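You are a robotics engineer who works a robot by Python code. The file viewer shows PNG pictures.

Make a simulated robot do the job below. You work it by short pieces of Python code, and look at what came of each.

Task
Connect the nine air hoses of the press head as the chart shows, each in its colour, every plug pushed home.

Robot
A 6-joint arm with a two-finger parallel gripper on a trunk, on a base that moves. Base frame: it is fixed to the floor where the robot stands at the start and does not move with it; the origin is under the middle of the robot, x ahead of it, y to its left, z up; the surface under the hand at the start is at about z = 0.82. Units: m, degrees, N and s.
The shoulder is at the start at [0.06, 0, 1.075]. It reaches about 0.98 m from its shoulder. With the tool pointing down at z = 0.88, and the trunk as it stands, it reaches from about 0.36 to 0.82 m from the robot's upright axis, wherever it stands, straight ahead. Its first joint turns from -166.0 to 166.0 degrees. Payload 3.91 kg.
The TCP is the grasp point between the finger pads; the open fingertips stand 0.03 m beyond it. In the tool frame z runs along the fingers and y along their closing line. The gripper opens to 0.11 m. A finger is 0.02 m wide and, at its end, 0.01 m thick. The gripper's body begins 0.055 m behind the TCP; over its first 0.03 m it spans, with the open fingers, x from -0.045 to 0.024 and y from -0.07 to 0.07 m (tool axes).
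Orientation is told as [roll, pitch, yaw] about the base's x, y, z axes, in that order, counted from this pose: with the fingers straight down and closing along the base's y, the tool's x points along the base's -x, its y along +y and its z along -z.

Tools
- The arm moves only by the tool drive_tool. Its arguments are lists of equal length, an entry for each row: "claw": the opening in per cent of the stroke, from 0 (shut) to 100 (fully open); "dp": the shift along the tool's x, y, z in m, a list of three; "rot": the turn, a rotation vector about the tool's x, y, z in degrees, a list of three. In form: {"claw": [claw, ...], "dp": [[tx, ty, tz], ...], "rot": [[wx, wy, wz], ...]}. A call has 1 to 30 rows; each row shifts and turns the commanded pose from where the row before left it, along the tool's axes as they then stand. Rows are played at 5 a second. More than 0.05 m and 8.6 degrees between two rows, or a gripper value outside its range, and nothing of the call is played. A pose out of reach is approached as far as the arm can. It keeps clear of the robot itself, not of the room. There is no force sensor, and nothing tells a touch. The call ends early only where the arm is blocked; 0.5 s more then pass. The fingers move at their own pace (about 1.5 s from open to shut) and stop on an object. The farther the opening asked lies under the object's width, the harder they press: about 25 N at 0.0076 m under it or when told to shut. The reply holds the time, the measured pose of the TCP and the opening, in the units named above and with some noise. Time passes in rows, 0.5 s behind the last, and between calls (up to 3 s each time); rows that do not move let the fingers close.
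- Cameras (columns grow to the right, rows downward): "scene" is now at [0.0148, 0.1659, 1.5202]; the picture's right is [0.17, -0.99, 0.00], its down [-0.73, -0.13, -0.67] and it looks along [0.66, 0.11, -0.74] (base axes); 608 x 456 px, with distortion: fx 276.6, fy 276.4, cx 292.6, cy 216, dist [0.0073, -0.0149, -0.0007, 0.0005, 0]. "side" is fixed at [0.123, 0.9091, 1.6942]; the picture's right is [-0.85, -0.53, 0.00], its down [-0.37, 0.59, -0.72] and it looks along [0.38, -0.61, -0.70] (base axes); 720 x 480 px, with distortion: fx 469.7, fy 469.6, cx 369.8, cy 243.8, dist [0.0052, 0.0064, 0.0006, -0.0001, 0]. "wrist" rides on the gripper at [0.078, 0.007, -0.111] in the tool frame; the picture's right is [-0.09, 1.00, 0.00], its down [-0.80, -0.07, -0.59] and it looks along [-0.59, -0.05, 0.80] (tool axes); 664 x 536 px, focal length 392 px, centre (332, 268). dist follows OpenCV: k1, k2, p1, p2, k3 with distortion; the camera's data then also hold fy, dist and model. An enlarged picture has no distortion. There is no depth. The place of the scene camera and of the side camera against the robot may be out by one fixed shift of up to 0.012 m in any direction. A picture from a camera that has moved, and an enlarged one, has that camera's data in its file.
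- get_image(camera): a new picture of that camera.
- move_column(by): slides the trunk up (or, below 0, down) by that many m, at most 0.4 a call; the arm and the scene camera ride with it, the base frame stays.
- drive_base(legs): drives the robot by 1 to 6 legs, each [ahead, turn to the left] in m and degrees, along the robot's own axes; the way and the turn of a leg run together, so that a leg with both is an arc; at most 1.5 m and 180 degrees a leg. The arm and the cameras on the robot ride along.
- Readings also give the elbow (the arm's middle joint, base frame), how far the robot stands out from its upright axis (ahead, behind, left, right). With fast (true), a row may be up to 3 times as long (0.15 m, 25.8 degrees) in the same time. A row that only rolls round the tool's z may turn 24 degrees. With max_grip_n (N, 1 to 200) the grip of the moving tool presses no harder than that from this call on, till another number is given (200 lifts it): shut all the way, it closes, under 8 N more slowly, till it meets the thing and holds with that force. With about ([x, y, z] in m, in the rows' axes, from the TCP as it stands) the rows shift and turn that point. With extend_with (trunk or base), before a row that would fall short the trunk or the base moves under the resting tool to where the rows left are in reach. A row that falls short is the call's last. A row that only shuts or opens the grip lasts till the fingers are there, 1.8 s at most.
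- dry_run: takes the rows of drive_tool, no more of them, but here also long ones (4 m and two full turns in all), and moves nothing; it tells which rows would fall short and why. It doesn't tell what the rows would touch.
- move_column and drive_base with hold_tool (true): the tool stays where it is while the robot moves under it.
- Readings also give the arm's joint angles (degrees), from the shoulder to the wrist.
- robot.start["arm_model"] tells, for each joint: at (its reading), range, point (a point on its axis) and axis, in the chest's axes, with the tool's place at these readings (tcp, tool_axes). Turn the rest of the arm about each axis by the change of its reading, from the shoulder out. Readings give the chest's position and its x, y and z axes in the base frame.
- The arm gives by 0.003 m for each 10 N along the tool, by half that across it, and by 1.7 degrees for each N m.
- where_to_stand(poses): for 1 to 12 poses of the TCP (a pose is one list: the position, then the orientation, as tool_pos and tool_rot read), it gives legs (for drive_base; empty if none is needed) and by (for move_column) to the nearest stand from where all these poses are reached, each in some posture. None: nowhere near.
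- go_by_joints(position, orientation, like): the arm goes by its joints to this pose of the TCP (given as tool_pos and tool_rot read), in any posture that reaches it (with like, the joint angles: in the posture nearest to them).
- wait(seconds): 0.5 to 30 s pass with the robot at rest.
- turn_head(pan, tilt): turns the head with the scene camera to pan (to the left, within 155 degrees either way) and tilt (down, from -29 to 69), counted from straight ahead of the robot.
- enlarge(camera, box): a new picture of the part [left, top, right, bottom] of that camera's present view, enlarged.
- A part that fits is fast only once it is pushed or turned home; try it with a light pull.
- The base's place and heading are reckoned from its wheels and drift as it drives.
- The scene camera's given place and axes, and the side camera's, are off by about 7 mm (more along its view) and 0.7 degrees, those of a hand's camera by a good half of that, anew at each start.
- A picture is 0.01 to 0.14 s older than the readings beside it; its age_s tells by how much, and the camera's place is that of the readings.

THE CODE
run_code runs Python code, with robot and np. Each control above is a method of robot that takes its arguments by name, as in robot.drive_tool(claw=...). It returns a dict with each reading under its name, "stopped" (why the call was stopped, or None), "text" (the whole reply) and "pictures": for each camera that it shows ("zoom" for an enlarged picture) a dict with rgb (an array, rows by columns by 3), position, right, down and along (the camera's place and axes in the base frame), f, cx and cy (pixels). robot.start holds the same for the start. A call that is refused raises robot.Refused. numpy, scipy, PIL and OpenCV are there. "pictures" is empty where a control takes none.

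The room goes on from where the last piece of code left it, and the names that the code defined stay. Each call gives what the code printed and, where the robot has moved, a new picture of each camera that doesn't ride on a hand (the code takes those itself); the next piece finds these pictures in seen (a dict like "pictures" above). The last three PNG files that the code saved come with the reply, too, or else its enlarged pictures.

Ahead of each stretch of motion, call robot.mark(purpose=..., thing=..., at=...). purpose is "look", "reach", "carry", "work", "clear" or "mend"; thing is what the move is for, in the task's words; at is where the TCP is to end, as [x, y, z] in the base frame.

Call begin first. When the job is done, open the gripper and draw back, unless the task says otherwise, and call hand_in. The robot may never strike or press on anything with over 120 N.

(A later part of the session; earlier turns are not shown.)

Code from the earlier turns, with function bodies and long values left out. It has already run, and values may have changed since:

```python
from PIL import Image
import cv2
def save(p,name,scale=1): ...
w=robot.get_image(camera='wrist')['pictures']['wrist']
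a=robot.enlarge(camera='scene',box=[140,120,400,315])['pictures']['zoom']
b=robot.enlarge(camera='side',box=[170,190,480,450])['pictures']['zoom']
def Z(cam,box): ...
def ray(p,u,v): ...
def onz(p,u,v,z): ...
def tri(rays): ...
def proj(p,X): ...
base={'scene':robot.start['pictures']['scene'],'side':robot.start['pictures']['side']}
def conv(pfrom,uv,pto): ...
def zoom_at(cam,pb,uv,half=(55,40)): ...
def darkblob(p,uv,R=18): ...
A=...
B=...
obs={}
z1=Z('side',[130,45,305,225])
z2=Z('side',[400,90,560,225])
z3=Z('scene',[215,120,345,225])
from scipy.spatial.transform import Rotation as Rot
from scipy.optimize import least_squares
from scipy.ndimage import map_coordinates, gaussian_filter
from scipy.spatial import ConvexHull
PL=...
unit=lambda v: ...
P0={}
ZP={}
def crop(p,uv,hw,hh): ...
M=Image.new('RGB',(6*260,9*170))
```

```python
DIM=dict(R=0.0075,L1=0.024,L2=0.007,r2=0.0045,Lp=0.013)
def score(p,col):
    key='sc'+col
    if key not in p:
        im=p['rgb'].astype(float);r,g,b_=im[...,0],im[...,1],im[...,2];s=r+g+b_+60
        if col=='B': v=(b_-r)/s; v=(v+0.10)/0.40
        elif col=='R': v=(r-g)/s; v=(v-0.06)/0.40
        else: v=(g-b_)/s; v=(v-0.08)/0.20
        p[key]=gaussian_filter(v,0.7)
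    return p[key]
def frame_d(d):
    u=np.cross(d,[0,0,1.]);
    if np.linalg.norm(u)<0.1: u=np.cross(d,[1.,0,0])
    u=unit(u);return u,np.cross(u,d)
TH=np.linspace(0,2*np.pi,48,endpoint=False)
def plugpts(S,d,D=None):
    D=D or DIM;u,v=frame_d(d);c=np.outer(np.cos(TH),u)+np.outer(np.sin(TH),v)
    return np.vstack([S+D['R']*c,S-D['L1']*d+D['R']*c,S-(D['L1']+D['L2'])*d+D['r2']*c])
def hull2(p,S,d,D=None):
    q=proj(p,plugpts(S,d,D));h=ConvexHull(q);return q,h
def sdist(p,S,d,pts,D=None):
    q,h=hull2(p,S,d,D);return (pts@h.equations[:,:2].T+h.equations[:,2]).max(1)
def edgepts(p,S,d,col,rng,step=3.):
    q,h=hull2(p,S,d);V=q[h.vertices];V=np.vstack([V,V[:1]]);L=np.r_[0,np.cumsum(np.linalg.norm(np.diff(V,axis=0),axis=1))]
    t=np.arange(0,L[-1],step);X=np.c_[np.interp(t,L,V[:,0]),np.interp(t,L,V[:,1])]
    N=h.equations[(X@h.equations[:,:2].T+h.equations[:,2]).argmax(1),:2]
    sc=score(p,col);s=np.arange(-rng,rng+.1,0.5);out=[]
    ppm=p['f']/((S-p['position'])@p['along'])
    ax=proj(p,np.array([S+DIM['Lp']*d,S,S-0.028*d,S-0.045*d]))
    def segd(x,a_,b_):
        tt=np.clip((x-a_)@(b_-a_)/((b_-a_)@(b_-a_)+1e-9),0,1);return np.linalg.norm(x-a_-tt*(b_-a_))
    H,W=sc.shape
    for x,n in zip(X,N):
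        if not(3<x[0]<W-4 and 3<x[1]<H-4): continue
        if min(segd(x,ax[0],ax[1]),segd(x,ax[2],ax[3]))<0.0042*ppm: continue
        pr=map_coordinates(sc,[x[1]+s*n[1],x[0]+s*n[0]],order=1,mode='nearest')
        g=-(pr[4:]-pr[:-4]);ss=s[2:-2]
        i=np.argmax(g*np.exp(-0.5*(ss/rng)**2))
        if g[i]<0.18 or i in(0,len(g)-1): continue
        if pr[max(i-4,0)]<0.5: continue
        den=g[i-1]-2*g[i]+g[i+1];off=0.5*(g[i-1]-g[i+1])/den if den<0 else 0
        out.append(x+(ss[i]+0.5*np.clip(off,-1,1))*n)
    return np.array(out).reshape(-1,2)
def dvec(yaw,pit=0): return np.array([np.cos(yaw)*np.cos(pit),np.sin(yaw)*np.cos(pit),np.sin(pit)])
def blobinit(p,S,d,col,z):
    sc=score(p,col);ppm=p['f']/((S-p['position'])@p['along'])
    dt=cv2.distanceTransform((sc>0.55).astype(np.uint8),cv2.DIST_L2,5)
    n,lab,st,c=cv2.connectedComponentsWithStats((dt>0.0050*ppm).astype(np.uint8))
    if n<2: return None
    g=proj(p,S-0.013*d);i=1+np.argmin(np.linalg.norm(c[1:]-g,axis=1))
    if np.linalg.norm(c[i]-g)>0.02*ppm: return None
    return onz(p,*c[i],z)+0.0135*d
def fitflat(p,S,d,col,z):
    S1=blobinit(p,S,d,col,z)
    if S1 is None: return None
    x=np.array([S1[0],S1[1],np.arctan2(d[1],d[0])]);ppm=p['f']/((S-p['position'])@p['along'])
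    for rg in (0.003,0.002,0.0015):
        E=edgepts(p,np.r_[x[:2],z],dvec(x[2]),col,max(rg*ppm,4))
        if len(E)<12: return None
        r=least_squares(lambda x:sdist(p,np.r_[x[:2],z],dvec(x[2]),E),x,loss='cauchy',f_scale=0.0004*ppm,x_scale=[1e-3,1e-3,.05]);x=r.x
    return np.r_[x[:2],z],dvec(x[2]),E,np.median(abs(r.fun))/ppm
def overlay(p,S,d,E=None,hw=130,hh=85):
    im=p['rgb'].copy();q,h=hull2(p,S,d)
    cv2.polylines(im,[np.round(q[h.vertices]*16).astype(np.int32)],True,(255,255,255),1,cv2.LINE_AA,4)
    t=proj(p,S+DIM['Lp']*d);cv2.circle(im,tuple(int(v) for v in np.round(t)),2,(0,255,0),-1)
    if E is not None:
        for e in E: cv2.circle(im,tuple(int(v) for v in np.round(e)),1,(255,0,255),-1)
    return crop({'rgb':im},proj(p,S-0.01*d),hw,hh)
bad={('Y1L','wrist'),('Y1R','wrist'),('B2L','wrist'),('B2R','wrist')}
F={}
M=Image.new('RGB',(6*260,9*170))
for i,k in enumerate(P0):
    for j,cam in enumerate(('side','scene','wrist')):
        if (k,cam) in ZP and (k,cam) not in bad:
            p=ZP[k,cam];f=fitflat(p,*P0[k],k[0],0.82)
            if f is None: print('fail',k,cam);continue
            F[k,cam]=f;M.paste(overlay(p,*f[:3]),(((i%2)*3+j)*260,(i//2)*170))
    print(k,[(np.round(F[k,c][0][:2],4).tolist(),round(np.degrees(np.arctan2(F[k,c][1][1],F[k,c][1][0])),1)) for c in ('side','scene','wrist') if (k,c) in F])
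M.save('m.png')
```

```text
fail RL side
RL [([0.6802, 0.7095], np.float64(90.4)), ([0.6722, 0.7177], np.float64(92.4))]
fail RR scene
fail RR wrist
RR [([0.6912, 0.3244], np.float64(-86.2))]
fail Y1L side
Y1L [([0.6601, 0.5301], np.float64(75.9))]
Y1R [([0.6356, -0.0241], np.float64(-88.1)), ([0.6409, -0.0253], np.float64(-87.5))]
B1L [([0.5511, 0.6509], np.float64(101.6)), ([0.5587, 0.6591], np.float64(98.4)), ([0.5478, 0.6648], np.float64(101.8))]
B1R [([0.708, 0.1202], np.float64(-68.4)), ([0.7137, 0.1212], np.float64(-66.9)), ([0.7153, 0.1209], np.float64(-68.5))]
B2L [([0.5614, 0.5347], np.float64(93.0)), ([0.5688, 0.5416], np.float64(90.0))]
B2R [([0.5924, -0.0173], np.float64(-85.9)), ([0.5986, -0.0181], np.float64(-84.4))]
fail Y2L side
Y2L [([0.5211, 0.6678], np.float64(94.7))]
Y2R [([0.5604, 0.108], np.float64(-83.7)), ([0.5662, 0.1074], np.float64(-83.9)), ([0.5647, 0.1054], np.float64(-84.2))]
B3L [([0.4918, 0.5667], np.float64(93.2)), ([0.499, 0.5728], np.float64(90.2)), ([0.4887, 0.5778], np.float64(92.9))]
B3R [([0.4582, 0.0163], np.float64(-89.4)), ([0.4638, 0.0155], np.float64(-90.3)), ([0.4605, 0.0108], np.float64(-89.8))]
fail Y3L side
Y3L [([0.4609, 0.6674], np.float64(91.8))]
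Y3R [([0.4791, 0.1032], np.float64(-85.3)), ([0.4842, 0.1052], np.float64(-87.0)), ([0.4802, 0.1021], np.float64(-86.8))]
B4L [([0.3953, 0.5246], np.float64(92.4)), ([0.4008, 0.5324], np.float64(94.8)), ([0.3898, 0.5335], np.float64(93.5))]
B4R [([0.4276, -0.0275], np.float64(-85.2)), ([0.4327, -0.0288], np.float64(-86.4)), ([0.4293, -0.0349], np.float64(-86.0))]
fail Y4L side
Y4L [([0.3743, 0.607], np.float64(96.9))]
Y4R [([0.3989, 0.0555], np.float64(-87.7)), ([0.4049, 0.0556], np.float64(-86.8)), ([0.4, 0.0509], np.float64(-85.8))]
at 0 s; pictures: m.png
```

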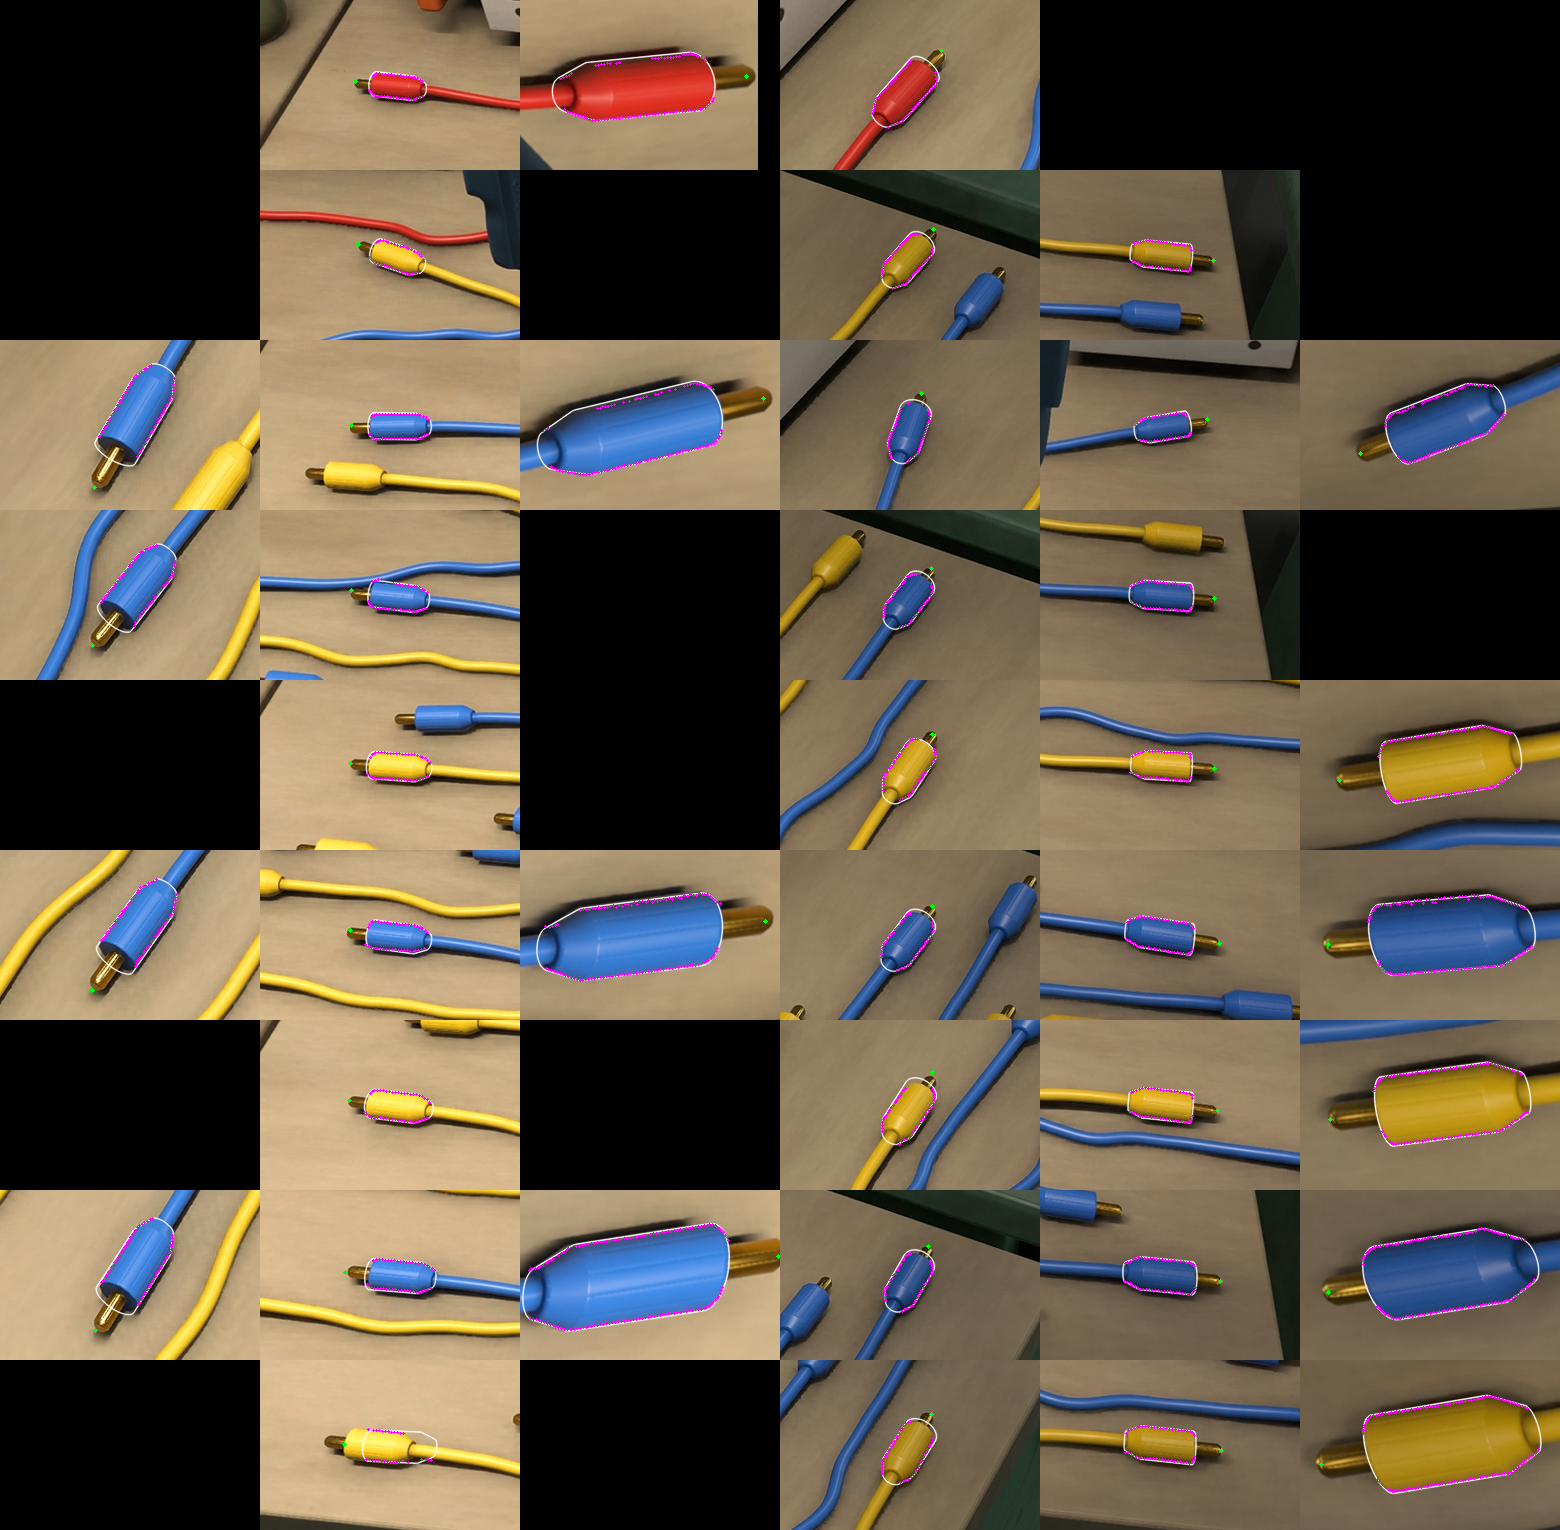

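```python
def blobinit(p,S,d,col,z,maxd=0.02):
    sc=score(p,col);ppm=p['f']/((S-p['position'])@p['along'])
    kk=max(3,int(0.002*ppm)|1)
    m=cv2.morphologyEx((sc>0.4).astype(np.uint8),cv2.MORPH_CLOSE,np.ones((kk,kk),np.uint8))
    dt=cv2.distanceTransform(m,cv2.DIST_L2,5)
    n,lab,st,c=cv2.connectedComponentsWithStats((dt>0.0048*ppm).astype(np.uint8))
    if n<2: return None
    g=proj(p,S-0.013*d);i=1+np.argmin(np.linalg.norm(c[1:]-g,axis=1))
    if np.linalg.norm(c[i]-g)>maxd*ppm: return None
    return onz(p,*c[i],z)+0.0125*d
F={}
for i,k in enumerate(P0):
    for j,cam in enumerate(('side','scene','wrist')):
        if (k,cam) in ZP and (k,cam) not in bad:
            p=ZP[k,cam];f=fitflat(p,*P0[k],k[0],0.82)
            if f is None: print('fail',k,cam);continue
            F[k,cam]=f
def corr(p,c):
    q={k:v for k,v in p.items()};R=Rot.from_rotvec(c[3:6]).as_matrix()
    q['position']=p['position']+c[:3]
    for k in('right','down','along'): q[k]=R@p[k]
    return q
cams=['side','scene','wrist'];keys=list(P0)
# ports: plane model
pn=['HB','HA','OB','OA','1A','1B','2A','2B','3A','3B','4A','4B','IN','IA','IB','TA','TB']
col_={'HB':'a','OB':'a','HA':'b','OA':'b','1A':'c','1B':'c','2A':'d','2B':'d','3A':'e','3B':'e','4A':'f','4B':'f','IN':'g','TA':'h','IA':'h','TB':'i','IB':'i'}
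row_={'HB':0,'HA':0,'TA':0,'TB':0,'OB':1,'OA':1,'IA':1,'IB':1,'1B':2,'2B':2,'3B':2,'4B':2,'1A':3,'2A':3,'3A':3,'4A':3,'IN':3}
def portpos(x,k):
    psi=x[0];n=dvec(psi);l=np.array([-n[1],n[0],0]);s=x[2+'abcdefghi'.index(col_[k])]
    return n*x[1]+l*s+np.array([0,0,x[11+row_[k]]])
xp=np.r_[0.06,0.758,0.578,0.488,0.398,0.354,0.31,0.266,0.222,0.132,0.042,0.936,0.852,0.855,0.905]
x0=np.r_[np.zeros(18),0.82,0.0075,0.024,0.007,0.0045,xp,np.concatenate([[*P0[k][0][:2],np.arctan2(P0[k][1][1],P0[k][1][0])] for k in keys])]
def HH(p,S,d,E,D): return sdist(p,S,d,E,D)
def res(x):
    C={c:x[6*i:6*i+6] for i,c in enumerate(cams)};z=x[18];D=dict(R=x[19],L1=x[20],L2=x[21],r2=x[22]);r=[]
    for (k,cam),f in F.items():
        i=keys.index(k);y=x[38+3*i:41+3*i];p=corr(ZP[k,cam],C[cam])
        r.append(HH(p,np.r_[y[:2],z],dvec(y[2]),f[2][::2],D)/2.0)
    for k in pn:
        for cam,(o,d) in obs[k].items():
            c=C[cam];r.append(np.cross(portpos(x[23:38],k)-o-c[:3],Rot.from_rotvec(c[3:]).apply(d))/0.0002)
    for c,s in zip(cams,(1.3,1.3,0.55)):
        r.append(C[c][:3]/(0.005*s));r.append(C[c][3:]/np.radians(0.45*s))
    return np.concatenate(r)
import time;t0=time.time()
from scipy.sparse import lil_matrix
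r=least_squares(res,x0,loss='soft_l1',x_scale=np.r_[np.full(38,0.003),np.tile([.003,.003,.05],18)],max_nfev=15)
xs=r.x;print(time.time()-t0,r.cost,len(r.fun))
np.set_printoptions(suppress=True,precision=4,linewidth=160)
for i,c in enumerate(cams): print(c,xs[6*i:6*i+3],np.degrees(xs[6*i+3:6*i+6]))
print('z,dim',xs[18:23]);print(np.degrees(xs[23]),xs[24:38],np.diff(xs[25:34]))
for i,k in enumerate(keys): print(k,xs[38+3*i:40+3*i],round(np.degrees(xs[40+3*i]),1))
```

```text
28.998571157455444 126.21670930697306 1589
side [0.0024 0.0109 0.003 ] [-0.4455  0.0203  0.1123]
scene [-0.0046  0.0008  0.0007] [-0.2959 -0.3952  0.1913]
wrist [ 0.0094 -0.     -0.0055] [ 0.0653  0.0259 -0.3835]
z,dim [0.825  0.007  0.0242 0.0101 0.0026]
3.4637418463997167 [0.7659 0.5819 0.4916 0.3992 0.3552 0.311  0.267  0.2231 0.1307 0.0404 0.9349 0.8504 0.8547 0.905 ] [-0.0903 -0.0924 -0.0441 -0.0441 -0.0441 -0.0439 -0.0924 -0.0904]
RL [0.6763 0.7064] 91.9
RR [0.6953 0.3291] -86.8
Y1L [0.6576 0.5282] 77.2
Y1R [ 0.6425 -0.025 ] -87.8
B1L [0.5542 0.6554] 101.0
B1R [0.7138 0.1215] -69.4
B2L [0.5651 0.5386] 92.4
B2R [ 0.5986 -0.0182] -87.6
Y2L [0.5173 0.6632] 94.5
Y2R [0.5662 0.1074] -85.0
B3L [0.4953 0.5704] 92.7
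B3R [0.4639 0.0154] -90.2
Y3L [0.457  0.6629] 91.1
Y3R [0.4837 0.1047] -87.3
B4L [0.3982 0.5277] 93.3
B4R [ 0.4331 -0.0291] -86.4
Y4L [0.3704 0.6123] 92.6
Y4R [0.4049 0.055 ] -86.5
at 0 s; pictures: none, as the robot has not moved
```

```python
am=robot.start['arm_model'];JI=[0,1,3,4,5,6]
q0=np.array(am['at'])[JI];JP=np.array(am['point'])[JI];JA=np.array(am['axis'])[JI];JR=np.array(am['range'])[JI]
def fk(q):
    R=np.eye(3);t=np.zeros(3)
    for i in range(6):
        Ri=Rot.from_rotvec(unit(JA[i])*np.radians(q[i]-q0[i])).as_matrix()
        t=t+R@(JP[i]-Ri@JP[i]);R=R@Ri
    return R@np.array(am['tcp'])+t,R@np.array(am['tool_axes']).T
def ik(P,R,stand,qi):
    Rb=Rot.from_euler('z',stand[2],degrees=True).as_matrix();Pl=Rb.T@(P-np.array([stand[0],stand[1],stand[3]]));Rl=Rb.T@R
    def f(q):
        p,r=fk(q);return np.r_[(p-Pl)*5,Rot.from_matrix(r@Rl.T).as_rotvec()]
    r=least_squares(f,qi);return r.x,np.linalg.norm(r.fun)
THETA=35
def Rtool(yaw,th=THETA,roll=0):
    ps,t=np.radians(yaw),np.radians(th)
    z=np.array([np.sin(t)*np.cos(ps),np.sin(t)*np.sin(ps),-np.cos(t)]);y=np.array([-np.sin(ps),np.cos(ps),0])
    R=np.c_[np.cross(y,z),y,z]
    return Rot.from_rotvec(dvec(ps)*np.radians(roll)).as_matrix()@R
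PORT={k:portpos(xs[23:38],k) for k in pn}
PLUG={k:(np.r_[xs[38+3*i:40+3*i],xs[18]],np.degrees(xs[40+3*i])) for i,k in enumerate(keys)}
for stand in ([0.02,0.27,3,0.80],):
    print(stand)
    for k in ['OB','HB','OA','1B','4B','4A','IA','IB','TB']:
        R=Rtool(3.5);P=PORT[k]-0.0125*dvec(0.06)-0.03*R[:,2]
        q,e=ik(P,R,stand,[0,20,90,0,50,0]);print(k,np.round(q),round(e,4))
    for k in keys:
        S,yw=PLUG[k];R=Rtool(yw);P=S-0.0125*dvec(np.radians(yw))-0.03*R[:,2]
        q,e=ik(P,R,stand,[0,20,90,0,50,0]);print(k,np.round(q),round(e,4))
# base outline from the side camera
for uv in [(500,348),(455,425),(452,455),(545,358)]: print(onz(base['side'],*uv,0.25))
for uv in [(527,315),(570,230),(668,398)]: print(onz(base['side'],*uv,0.90))
for uv in [(126,382),(310,480),(490,232),(340,480)]: print(onz(base['side'],*uv,0.82))
z1=Z('side',[400,200,720,480]);save(z1,'z1.png',1.3)
```

```text
[0.02, 0.27, 3, 0.8]
OB [-31.  32.  75. -25.  44.  45.] 0.0
HB [-31.  31.  64. -21.  56.  38.] 0.0
OA [-24.  26.  85. -22.  38.  37.] 0.0
1B [-15.  22.  91. -15.  34.  24.] 0.0
4B [-0. 20. 95.  0. 31. -0.] 0.0
4A [-0. 18. 89.  0. 38. -0.] 0.0
IA [ 14.  22.  91.  15.  33. -25.] 0.0
IB [ 23.  26.  85.  22.  38. -37.] 0.0
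TB [ 23.  24.  75.  18.  49. -31.] 0.0
RL [-22.  42.  62.  35.  65. -79.] 0.0
RR [-15.  38.  69. -34.  84. 112.] 0.0
Y1L [ -9.  26.  90.  39.  55. -86.] 0.0
Y1R [ 18.  28.  86. -39.  61.  91.] 0.0
B1L [-22.  26.  90.  39.  61. -94.] 0.0
B1R [  4.  29.  84. -39.  58.  87.] 0.0
B2L [ -11.   19.  101.   41.   60. -100.] 0.0
B2R [ 19.  22.  95. -40.  57.  93.] 0.0
Y2L [-25.  19. 100.  41.  53. -89.] 0.0
Y2R [  5.  15. 107. -41.  61. 104.] 0.0
B3L [-17.  11. 111.  42.  54. -98.] 0.0
B3R [ 19.   5. 119. -43.  54. 100.] 0.0
Y3L [-30.  12. 111.  43.  46. -86.] 0.0
Y3R [  6.   5. 120. -42.  59. 107.] 0.0
B4L [ -15.   -2.  128.   44.   53. -102.] 0.0
B4R [ 27.   2. 123. -44.  46.  91.] 0.0
Y4L [-30.  -1. 126.  45.  45. -90.] 0.0
Y4R [ 16.  -5. 131. -44.  53. 101.] 0.0
[ 0.2329 -0.1401  0.25  ]
[0.2496 0.2051 0.25  ]
[0.2181 0.2946 0.25  ]
[ 0.0842 -0.1857  0.25  ]
[0.1651 0.2252 0.9   ]
[ 0.1615 -0.0882  0.9   ]
[-0.1107  0.27    0.9   ]
[0.807  0.7586 0.82  ]
[0.3732 0.7094 0.82  ]
[ 0.3479 -0.0638  0.82  ]
[0.3286 0.6813 0.82  ]
at 0 s; pictures: z1.png
```

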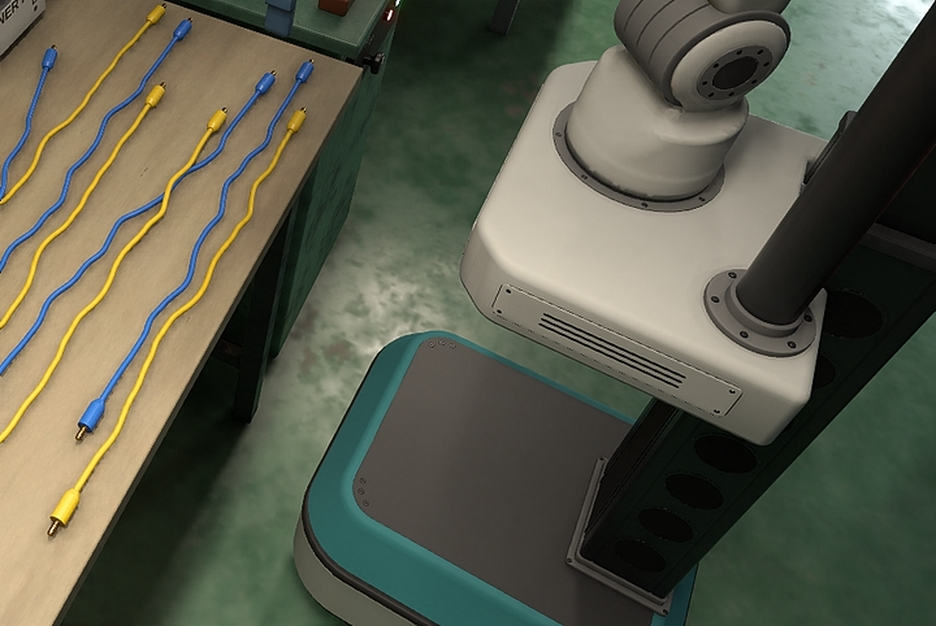

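```python
robot.mark(purpose='reach',thing='press head hoses',at=[0.35,0.54,1.19])
r=robot.drive_base(legs=[[0,87],[0.27,0],[0,-83.6]])
print(r['text'])
r=robot.turn_head(pan=-10,tilt=40)
print(r['text'])
```

```text
time_s: 10.0
tool_pos: [0.3523, 0.5427, 1.1921]
tool_rot: [0.1, 0.1, 1.5]
grip_width: 0.1101
joint angles: [-40.8, -2.6, 0.0, 110.8, 0.1, 71.9, 40.8]
elbow: [0.0865, 0.2961, 1.4781]
trunk travel left (down, up): [-0.5, 0.11]
robot x, y, heading: [0.0102, 0.2819, 1.5]
stands out: [0.404, 0.26, 0.32, 0.263]
chest position: [0.008, 0.2835, 1.075]
chest axes: [[0.9997, 0.026, 0.0003], [-0.026, 0.9997, 0.0002], [-0.0003, -0.0002, 1.0]]
head pan, tilt: [9.8, 47.7]
time_s: 11.2
tool_pos: [0.3528, 0.5428, 1.1918]
tool_rot: [0.1, 0.1, 1.5]
grip_width: 0.1101
joint angles: [-40.8, -2.6, 0.0, 110.8, 0.1, 71.9, 40.8]
elbow: [0.0865, 0.2961, 1.4781]
trunk travel left (down, up): [-0.5, 0.11]
robot x, y, heading: [0.0102, 0.2819, 1.5]
stands out: [0.405, 0.26, 0.32, 0.263]
chest position: [0.0084, 0.2837, 1.0749]
chest axes: [[0.9997, 0.0257, 0.0], [-0.0257, 0.9997, 0.0], [0.0, 0.0, 1.0]]
head pan, tilt: [-9.9, 40.0]
at 11 s; pictures: scene, side
```

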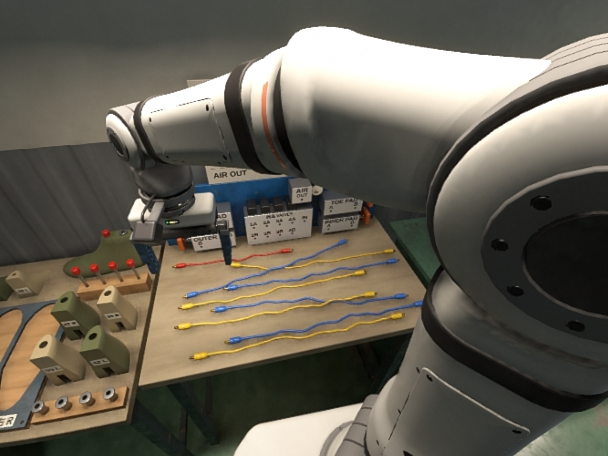

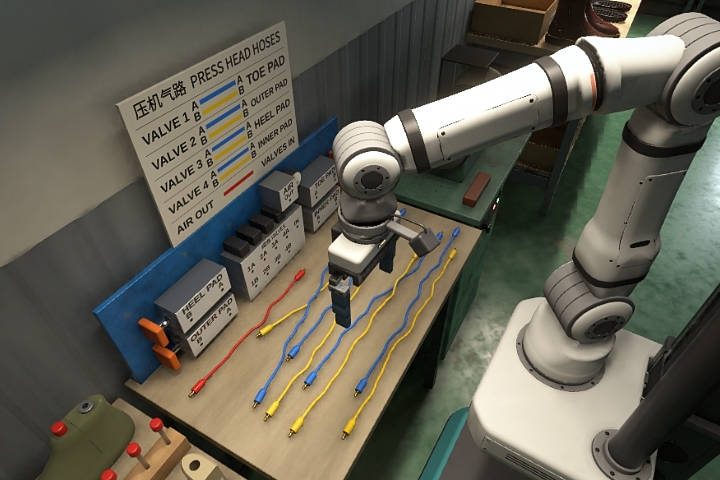

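```python
rs=[robot.get_image(camera='wrist') for i in range(6)]
print(rs[0].keys());print(rs[0]['text'])
for r in rs: print(r['pictures']['wrist']['position'],r['pictures']['wrist']['along'],r.get('tool_pos'),r.get('tool_rot'),r.get('time_s'))
w1=rs[0]['pictures']['wrist'];save(w1,'w.png',1.3)
s1=robot.get_image(camera='scene')['pictures']['scene']
z1=Z('scene',[230,165,380,265]);save(z1,'z1.png',2)
print({k:v for k,v in s1.items() if k!='rgb'})
print({k:v for k,v in seen['side'].items() if k!='rgb'})
```

```text
dict_keys(['stopped', 'text', 'taken', 'pictures'])
taken
[0.2759 0.5483 1.3034] [ 0.5911 -0.0354 -0.8058] None None None
[0.2759 0.5483 1.3034] [ 0.5911 -0.0354 -0.8058] None None None
[0.2759 0.5483 1.3034] [ 0.5911 -0.0354 -0.8058] None None None
[0.2759 0.5483 1.3034] [ 0.5911 -0.0354 -0.8058] None None None
[0.2759 0.5483 1.3034] [ 0.5911 -0.0354 -0.8058] None None None
[0.2759 0.5483 1.3034] [ 0.5911 -0.0354 -0.8058] None None None
{'position': array([0.0284, 0.417 , 1.5332]), 'right': array([-0.1472, -0.9891,  0.    ]), 'down': array([-0.6356,  0.0945, -0.7662]), 'along': array([ 0.7578, -0.1128, -0.6426]), 'f': 276.6, 'cx': 292.6, 'cy': 216.0, 'fy': 276.4, 'dist': array([ 0.0073, -0.0149, -0.0007,  0.0005,  0.    ]), 'model': 'radial', 'age_s': 0.055}
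{'position': array([0.123 , 0.9091, 1.6942]), 'right': array([-0.8458, -0.5336,  0.    ]), 'down': array([-0.3725,  0.5905, -0.716 ]), 'along': array([ 0.382 , -0.6055, -0.6981]), 'f': 469.7, 'cx': 369.8, 'cy': 243.8, 'fy': 469.6, 'dist': array([ 0.0052,  0.0064,  0.0006, -0.0001,  0.    ]), 'model': 'radial', 'age_s': 0.079}
at 11 s; pictures: w.png, z1.png
```

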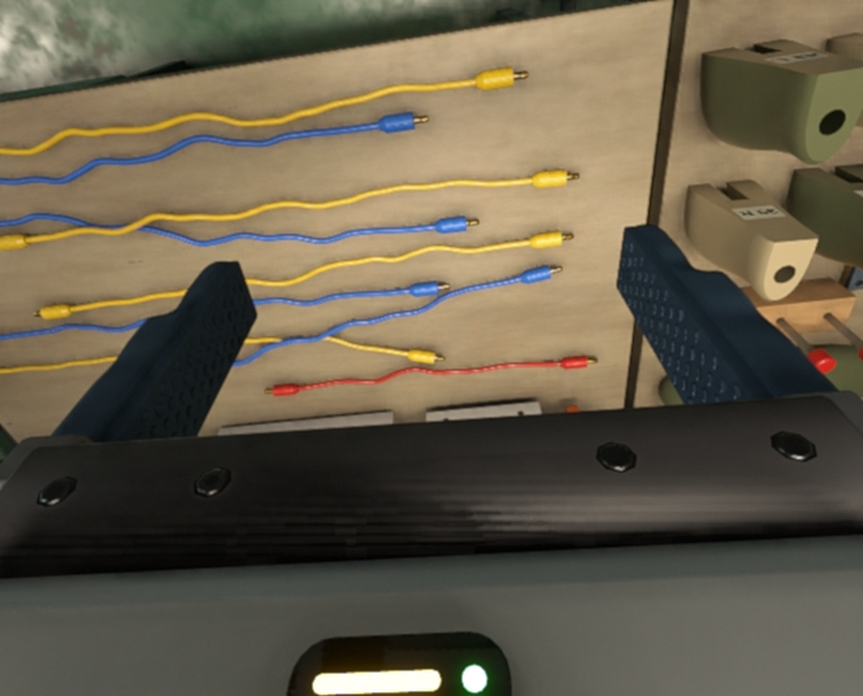

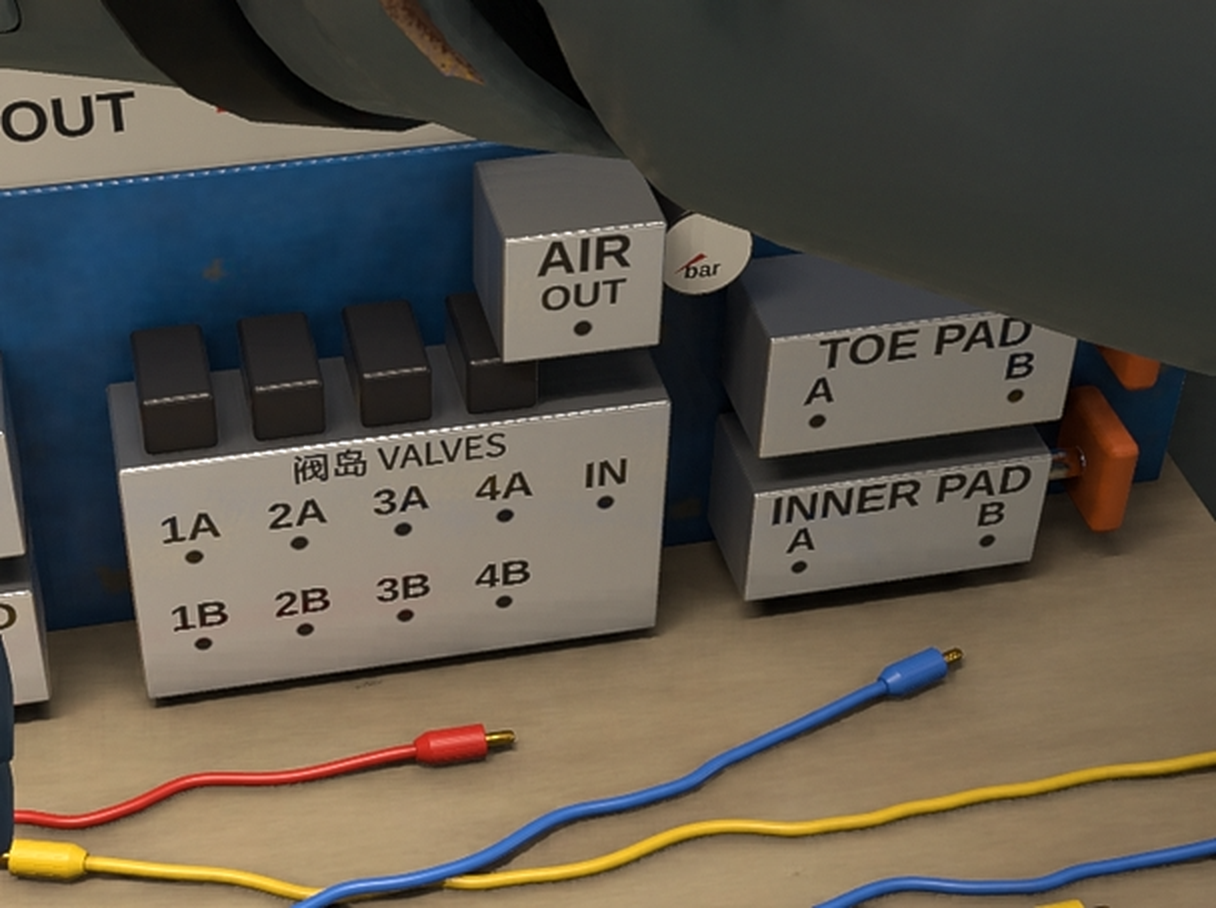

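```python
DIM.update(R=0.007,L1=0.024,L2=0.006,r2=0.0044,Lp=0.0135)
def camR(p): return np.c_[p['right'],p['down'],p['along']]
def ortho(R):
    u,s,vt=np.linalg.svd(R);return u@vt
OBS=[]  # name, cam, shot id, camera position, camera axes, direction in camera axes
def addobs(name,cam,shot,p,X=None,uv=None,d=None):
    if uv is not None: d=ray(p,*uv)[1]
    if X is not None: d=unit(X-p['position'])
    OBS.append((name,cam,shot,np.array(p['position']),ortho(camR(p)),np.linalg.solve(camR(p),d)))
for k,o in obs.items():
    for cam,(o_,d) in o.items(): addobs(k,cam,0,base[cam],d=d)
for (k,cam),p in ZP.items():
    if (k,cam) in bad: continue
    f=fitflat(p,*P0[k],k[0],0.825)
    if f is not None: addobs(k,cam,0,p,X=f[0]-0.012*f[1])
C1={'1A':(194,556),'2A':(299,543),'3A':(403,529),'4A':(505,516),'IN':(605,502),'1B':(204,644),'2B':(305,630),'3B':(405,616),'4B':(504,602),'AO':(583,328),'TA':(817,421),'TB':(1015,396),'IA':(799,567),'IB':(987,541)}
for k,uv in C1.items():
    uv=(np.array(uv)+.5)/2-.5
    zz=zoom_at('scene',s1,conv(z1,uv,s1));bb=darkblob(zz,conv(z1,uv,zz));addobs(k,'scene',1,zz,uv=bb[1])
M=Image.new('RGB',(4*260,9*170))
for i,k in enumerate(keys):
    S,yw=PLUG[k];d=dvec(np.radians(yw))
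    for j,(cam,pb) in enumerate((('scene',s1),('wrist',w1))):
        uv=proj(pb,S-0.012*d);H,W=pb['rgb'].shape[:2]
        if not(20<uv[0]<W-20 and 15<uv[1]<H-15): continue
        p=zoom_at(cam,pb,uv,half=(W//12,H//12));f=fitflat(p,S,d,k[0],0.825)
        if f is None: print('fail',k,cam);continue
        addobs(k,cam,1,p,X=f[0]-0.012*f[1]);M.paste(overlay(p,*f[:3]),(((i%2)*2+j)*260,(i//2)*170))
        print(k,cam,(f[0]-S)*1000,round(np.degrees(np.arctan2(f[1][1],f[1][0]))-yw,1))
M.save('m.png')
```

```text
RL scene [-9.9953  0.4429  0.0047] 0.3
RL wrist [-18.1068   3.2894   0.0047] 1.4
RR scene [-13.1306   1.1582   0.0047] -0.2
RR wrist [-15.0312  -0.2823   0.0047] 0.2
Y1L scene [-10.9785   0.2876   0.0047] -1.5
Y1L wrist [-16.6772   0.8226   0.0047] -1.0
Y1R scene [-15.2232   4.3935   0.0047] -1.4
B1L scene [-9.3238  0.5521  0.0047] -0.5
B1L wrist [-18.9805   1.8175   0.0047] 1.3
B1R scene [-14.8045   3.2911   0.0047] 0.7
fail B1R wrist
B2L scene [-10.3156   0.3407   0.0047] -0.3
B2L wrist [-18.1038   0.1513   0.0047] 1.2
B2R scene [-14.0268   4.4771   0.0047] 0.9
Y2L scene [-9.2874  0.949   0.0047] -0.2
Y2L wrist [-19.4876   1.8962   0.0047] 0.7
Y2R scene [-12.9174   2.9507   0.0047] 0.5
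Y2R wrist [-14.7472  -3.3353   0.0047] 0.3
B3L scene [-9.6739  0.3582  0.0047] -0.2
B3L wrist [-18.9088   0.2546   0.0047] 0.5
B3R scene [-12.733    3.3597   0.0047] -0.2
Y3L scene [-9.1936  0.8818  0.0047] 0.5
fail Y3L wrist
Y3R scene [-12.3712   2.6455   0.0047] -0.8
B4L scene [-9.3739  0.6925  0.0047] -0.4
fail B4L wrist
B4R scene [-12.1321   3.5324   0.0047] 0.5
Y4L scene [-9.3124  0.6911  0.0047] 0.6
fail Y4L wrist
Y4R scene [-11.6232   2.6616   0.0047] 0.3
at 11 s; pictures: m.png
```

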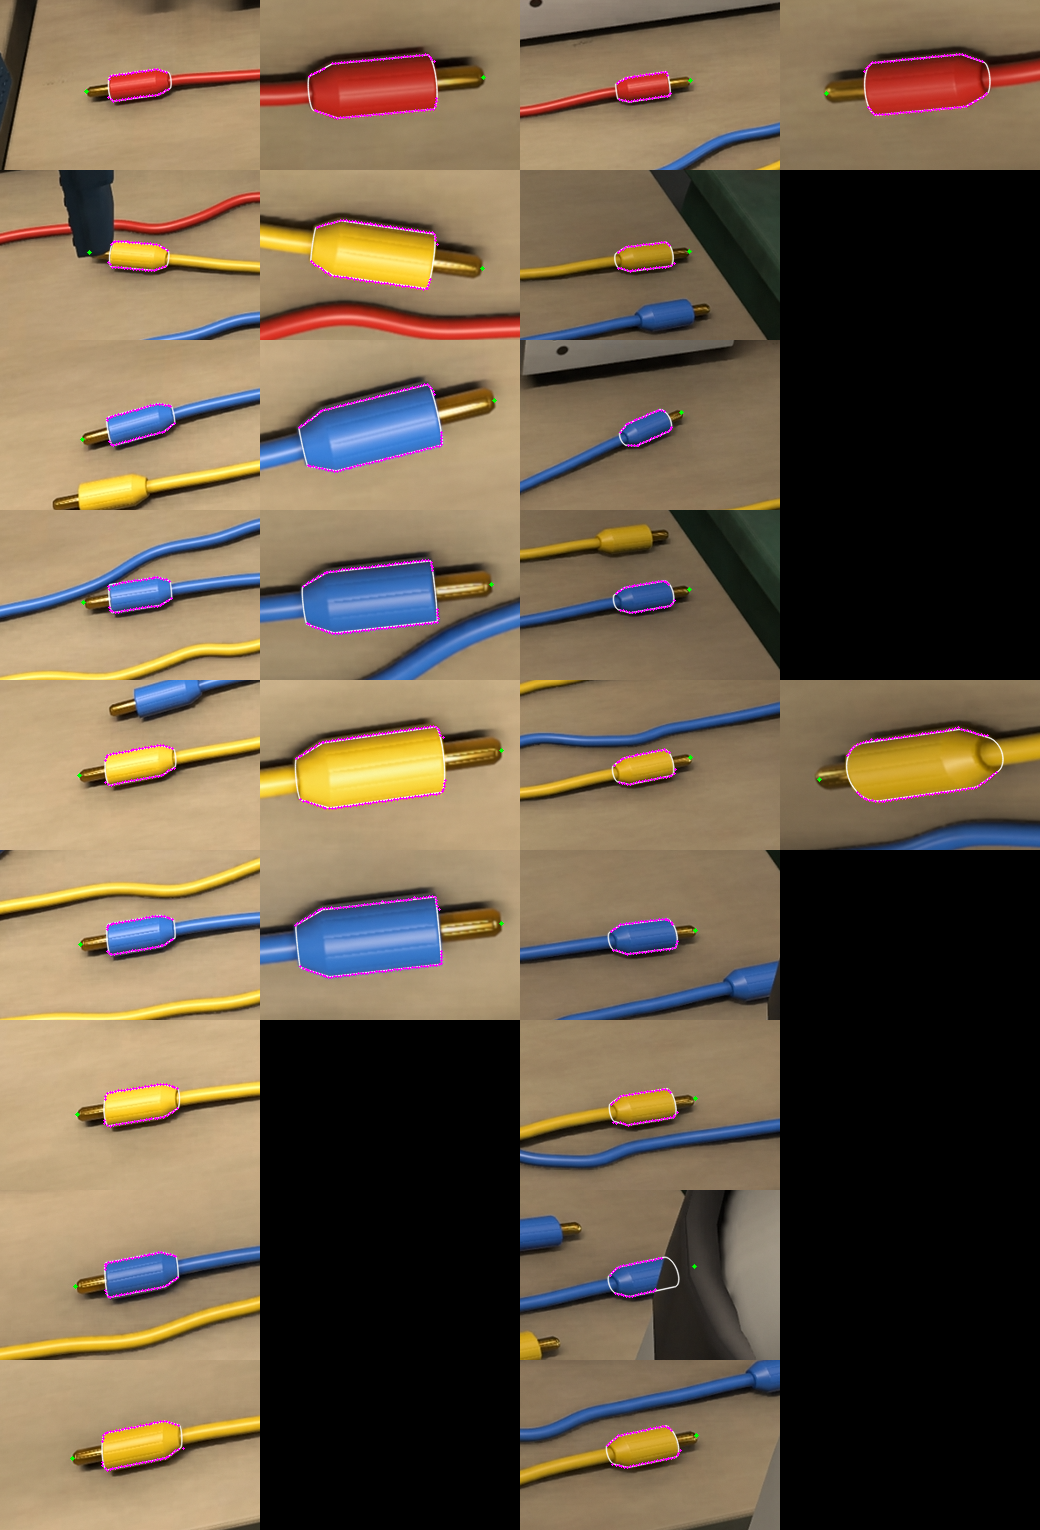

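```python
def Rrpy(rpy): return Rot.from_euler('xyz',rpy,degrees=True).as_matrix()@np.diag([-1.,1,-1])
last=robot.wait(seconds=0.5) if False else r
TP=np.array([0.3528,0.5428,1.1918]);TR=Rrpy([0.1,0.1,1.5])
print('cam in tool',TR.T@(w1['position']-TP),TR.T@camR(w1))
TR0=Rrpy(robot.start['tool_rot']);print(TR0.T@(w['position']-robot.start['tool_pos']),TR0.T@camR(w))
CT=np.array([0.078,0.007,-0.111]);CR=ortho((TR.T@camR(w1)+TR0.T@camR(w))/2)
def intool(p):
    q=dict(p);q['position']=CT.copy();q['right'],q['down'],q['along']=CR.T;return q
fl=Z('wrist',[100,185,220,282]);fr=Z('wrist',[455,160,575,257])
def drawfinger(p,g):
    im=p['rgb'].copy()
    for s in(-1,1):
        for y in (g/2,g/2+0.01):
            q=proj(p,np.array([[0.01,s*y,0.0],[0.01,s*y,0.03],[-0.01,s*y,0.03],[-0.01,s*y,0.0]]))
            cv2.polylines(im,[np.round(q*16).astype(np.int32)],False,(255,255,0),1,cv2.LINE_AA,4)
    return im
gam=lambda im:(255*(im/255.)**0.6).astype(np.uint8)
save(np.hstack([gam(drawfinger(intool(fl),0.11)),gam(drawfinger(intool(fr),0.11))]),'f.png',1.2)
```

```text
cam in tool [ 0.0769  0.0077 -0.1115] [[-0.0882 -0.8016 -0.5914]
 [ 0.996  -0.0711 -0.0523]
 [-0.0001 -0.5936  0.8047]]
[ 0.0761  0.008  -0.1103] [[-0.0849 -0.8014 -0.5921]
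 [ 0.9963 -0.0672 -0.052 ]
 [ 0.0018 -0.5944  0.8042]]
at 11 s; pictures: f.png
```

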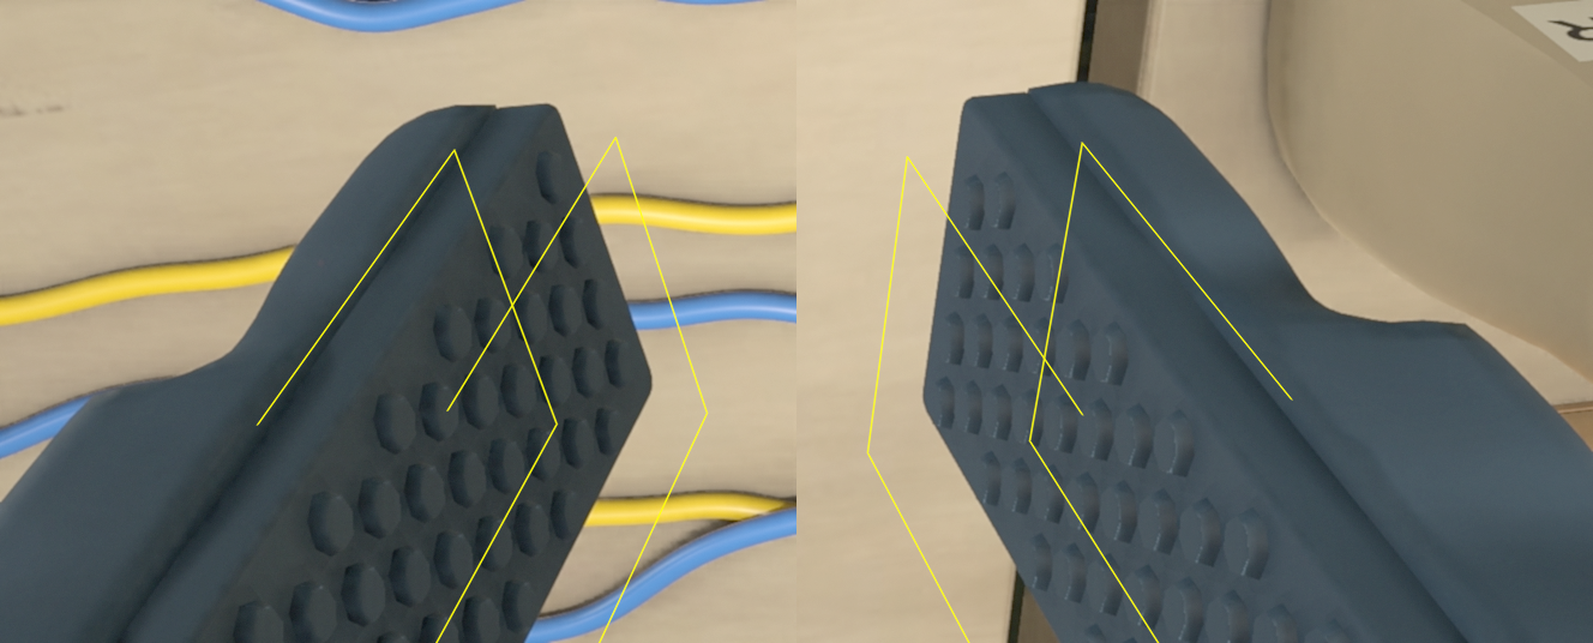

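```python
FING=[]  # (sx, sy, opening, direction in camera axes)
def cdir(p,uv): return unit([(uv[0]-p['cx'])/p['f'],(uv[1]-p['cy'])/p['f'],1])
for p,off,sy,pts in ((fl,0,-1,((555,102),(654,385))),(fr,796.8,1,((963,97),(921,403)))):
    for sx,uv in zip((1,-1),pts): FING.append((sx,sy,0.1101,cdir(p,((uv[0]-off)/1.2,uv[1]/1.2))))
pn2=pn+['AO']
def layout():
    shots=sorted({(o[1],o[2]) for o in OBS if o[1]!='side'})
    pl=sorted({o[0] for o in OBS if o[0] not in pn2})
    L={};n=0
    for name,m in [('side',6),('scene',6),('wrist',6),('ep',3),('ports',15),('AO',3),('z',1),('fing',3)]+[(s,6) for s in shots]+[(k,2) for k in pl]:
        L[name]=slice(n,n+m);n+=m
    return L,n,shots,pl
SOL={'ports':xs[23:38].copy(),'AO':np.array([0.7659,0.23,0.99]),'z':np.array([0.825]),'fing':np.array([0.01,0.001,0.03])}
for k in keys: SOL[k]=PLUG[k][0][:2]-0.012*dvec(np.radians(PLUG[k][1]))[:2]
def pointof(G,k):
    if k=='AO':
        n=dvec(G['ports'][0]);return n*G['AO'][0]+np.array([-n[1],n[0],0])*G['AO'][1]+[0,0,G['AO'][2]]
    if k in pn: return portpos(G['ports'],k)
    return np.r_[G[k],G['z'][0]]
def campose(G,cam,shot,o,R):
    c=G[cam];o=o+R@c[:3];R=R@cv2.Rodrigues(c[3:])[0]
    if cam!='side':
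        if (cam,shot) in G:
            s=G[cam,shot];o=o+s[:3];R=cv2.Rodrigues(s[3:])[0]@R
        if shot==0:
            e=G['ep'];Re=cv2.Rodrigues(np.array([0,0,e[2]]))[0];o=Re@o+[e[0],e[1],0];R=Re@R
    return o,R
def BA(verbose=True):
    L,n,shots,pl=layout();x0=np.zeros(n)
    for k,s in L.items():
        if k in SOL: x0[s]=SOL[k]
    groups={}
    for o in OBS: groups.setdefault((o[1],o[2]),[]).append(o)
    def res(x):
        G={k:x[s] for k,s in L.items()};r=[];PT={k:pointof(G,k) for k in pn2+pl}
        for (cam,shot),g in groups.items():
            o,R=campose(G,cam,shot,g[0][3],g[0][4])
            X=(np.array([PT[t[0]] for t in g])-o)@R;D=np.array([t[5] for t in g])
            sg=np.array([(0.00015 if t[0] in pn2 else 0.0004) for t in g])*(1.5 if cam=='scene' else 1)
            r.append(((X[:,:2]-D[:,:2]/D[:,2:]*X[:,2:])/sg[:,None]).ravel())
        c=G['wrist'];o=CT+CR@c[:3];R=CR@cv2.Rodrigues(c[3:])[0];f=G['fing']
        for sx,sy,g,d in FING:
            X=R.T@(np.array([sx*f[0],sy*(g/2+f[1]),f[2]])-o);r.append((X[:2]-d[:2]/d[2]*X[2])/0.0004)
        r.append((f-[0.01,0.001,0.03])/[0.0004,0.001,0.0005])
        r+=[G['side'][:3]/0.012,G['side'][3:]/np.radians(.8),G['scene'][:3]/0.008,G['scene'][3:]/np.radians(.5),G['wrist'][:3]/0.003,G['wrist'][3:]/np.radians(.3),G['ep']/[.01,.01,np.radians(1)]]
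        for s in shots: r.append(G[s]/np.r_[[0.0006]*3,[np.radians(0.08)]*3]/(2 if s[0]=='scene' else 1))
        return np.concatenate(r)
    r=least_squares(res,x0,loss='soft_l1',x_scale=0.002,max_nfev=30)
    for k,s in L.items(): SOL[k]=r.x[s].copy()
    sd=np.sqrt(np.diag(np.linalg.inv(r.jac.T@r.jac)))
    if verbose:
        print('cost',round(r.cost,1),len(r.fun),'max',np.round(np.sort(abs(r.fun))[-5:],1))
        for k in('side','scene','wrist'): print(k,SOL[k][:3]*1000,np.degrees(SOL[k][3:]),'sd',np.round(sd[L[k]][:3]*1000,1))
        print('ep',SOL['ep'],'fing',SOL['fing'],'z',SOL['z'],sd[L['z']]);print('yaw',np.degrees(SOL['ports'][0]),SOL['ports'][1:],'sd',sd[L['ports']][[0,1,5,13]],'AO',SOL['AO'])
    for k in pn2: PORT[k]=pointof(SOL,k)
t0=time.time();BA();print(time.time()-t0)
for k in keys: print(k,SOL[k],end='; ')
```

```text
cost 43.8 288 max [ 2.1  2.7  3.5  3.6 15. ]
side [-9.4034  4.4854 -8.8471] [ 0.3812  0.226  -0.4666] sd [6.3 3.6 8.6]
scene [-2.7842  3.2398  1.0893] [ 0.3797  0.1249 -0.3336] sd [2.7 4.1 5.1]
wrist [ 0.4716  0.6526 10.9377] [-0.2031 -0.1222  0.2284] sd [0.4 0.9 5.1]
ep [-0.0013  0.0001 -0.0004] fing [ 0.0096 -0.0006  0.0298] z [0.8237] [0.011]
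yaw 3.6154151676236164 [0.7653 0.5803 0.49   0.3977 0.3537 0.3095 0.2654 0.2214 0.1291 0.039  0.934  0.8496 0.8537 0.904 ] sd [0.0038 0.0119 0.0038 0.0106] AO [0.7656 0.234  0.9981]
3.06083607673645
RL [0.6747 0.6944]; RR [0.6935 0.3413]; Y1L [0.6532 0.5163]; Y1R [ 0.6415 -0.013 ]; B1L [0.5545 0.6432]; B1R [0.7087 0.1332]; B2L [0.5638 0.5261]; B2R [ 0.5974 -0.0058]; Y2L [0.5162 0.651 ]; Y2R [0.5642 0.1197]; B3L [0.494  0.5579]; B3R [0.463  0.0275]; Y3L [0.4554 0.6502]; Y3R [0.482  0.1169]; B4L [0.3973 0.515 ]; B4R [ 0.4314 -0.017 ]; Y4L [0.3691 0.5994]; Y4R [0.403  0.0671];
at 11 s; pictures: none, as the robot has not moved
```

```python
OBS[:]=[o for o in OBS if not(o[0]=='B4R' and o[2]==1)]
BA(False)
from scipy.interpolate import PchipInterpolator
ST=dict(P=TP.copy(),R=TR.copy(),claw=100.,last=None);LOG=[]
TIP=np.array([0,0,0.03])
def state():
    R=ST['R'];y=R[:,1];return ST['P']+R@TIP
def pose_of(s):
    R=Rtool(s[3],s[4],s[5]);return np.array(s[:3])-R@TIP,R
def cur():
    f=lambda a_:Rot.from_matrix(Rtool(*a_)@ST['R'].T).as_rotvec()
    y=ST['R'][:,1];a_=least_squares(f,[np.degrees(np.arctan2(-y[0],y[1])),30,0]).x
    if 'yaw' in ST: a_[0]+=360*np.round((ST['yaw']-a_[0])/360)
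    return np.r_[state(),a_,ST['claw']]
def plan(wps,v=0.04,wv=7.5,ease=2.0):
    W=np.array([cur()]+[list(w_) for w_ in wps],float)
    c=[max(np.linalg.norm(W[i+1,:3]-W[i,:3])/v,np.linalg.norm(W[i+1,3:6]-W[i,3:6])/wv,0.05) for i in range(len(W)-1)]
    I=PchipInterpolator(np.r_[0,np.cumsum(c)],W,axis=0);u=np.linspace(0,sum(c),400);S=I(u)
    PR=[pose_of(s) for s in S]
    ds=[max(np.linalg.norm(PR[i+1][0]-PR[i][0])/v,np.degrees(Rot.from_matrix(PR[i][1].T@PR[i+1][1]).magnitude())/wv,1e-7) for i in range(399)]
    L=np.r_[0,np.cumsum(ds)];n=max(1,int(np.ceil(L[-1]+ease*min(1,L[-1]))))
    k=np.arange(n)+0.5;sp=np.minimum(1,np.minimum(k,n-k)/max(ease,1e-6));sp=np.cumsum(sp)/sp.sum()
    return I(np.interp(sp*L[-1],L,u))
def rows(S,P,R):
    dp=[];ro=[];cl=[]
    for s in S:
        P1,R1=pose_of(s);dp.append((R.T@(P1-P)).tolist());ro.append(np.degrees(Rot.from_matrix(R.T@R1).as_rotvec()).tolist());cl.append(float(np.clip(s[6],0,100)));P,R=P1,R1
    return dict(claw=cl,dp=dp,rot=ro),P,R
def meas(r): return np.array(r['tool_pos']),Rrpy(r['tool_rot'])
def report(r):
    P,R=meas(r);ST['last']=r;e=P-ST['P'];er=np.degrees(Rot.from_matrix(R@ST['R'].T).as_rotvec());LOG.append((r['time_s'],e,er))
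    print('t',r['time_s'],'tip',np.round(P+R@TIP,4),'err mm',np.round(e*1000,1),'deg',np.round(er,2),'grip',r['grip_width'],'q',np.round(r['joint angles']).astype(int).tolist(),'STOP' if r['stopped'] else '',r['stopped'] or '')
def play(S,**kw):
    nch=int(np.ceil(len(S)/30))
    for ch in np.array_split(np.array(S),nch):
        a_,P,R=rows(ch,ST['P'],ST['R']);r=robot.drive_tool(**a_,**kw)
        ST.update(P=P,R=R,claw=float(ch[-1][6]),yaw=float(ch[-1][3]));report(r)
        if r['stopped']:
            print(r['text']);ST['P'],ST['R']=meas(r);raise RuntimeError('stopped')
    return r
def go(wps,v=0.04,wv=7.5,ease=2.0,**kw): return play(plan(wps,v,wv,ease),**kw)
def tcp(s): return [round(float(t),4) for t in pose_of(s)[0]]
CL=lambda g:g/0.11*100
c=np.r_[SOL['Y1L'],SOL['z'][0]]
robot.mark(purpose='reach',thing='yellow hose, first plug',at=tcp([*c,77,35,0]))
S=plan([[c[0],c[1],c[2]+0.275+0.07,77,35,0,CL(0.026)]],v=0.045)
print(len(S),robot.dry_run(**rows(S,ST['P'],ST['R'])[0])['text'])
r=play(S);print(r['text']);print(r['pictures'].keys())
w2=robot.get_image(camera='wrist')['pictures']['wrist'];save(w2,'w.png',1.3)
```

```text
14 every row is in reach
t 14.9 tip [0.6311 0.5172 1.1795] err mm [-1.9  1.  -1.4] deg [ 0.19 -0.04  0.1 ] grip 0.0264 q [-9, 20, 0, 85, 36, 63, -80]  
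time_s: 14.9
tool_pos: [0.6272, 0.5003, 1.204]
tool_rot: [0.0, -35.2, 77.1]
grip_width: 0.0264
joint angles: [-9.2, 20.5, 0.0, 85.4, 36.1, 63.4, -79.7]
elbow: [0.2423, 0.3178, 1.4355]
joints allow a turn about the tool's z of: [250.0, -90.0]
trunk travel left (down, up): [-0.5, 0.11]
robot x, y, heading: [0.0102, 0.2819, 1.5]
stands out: [0.676, 0.26, 0.263, 0.263]
chest position: [0.0098, 0.283, 1.0744]
chest axes: [[0.9997, 0.0257, -0.0002], [-0.0257, 0.9997, 0.0], [0.0002, 0.0, 1.0]]
head pan, tilt: [-9.9, 40.0]
dict_keys([])
at 15 s; pictures: scene, side, w.png
```

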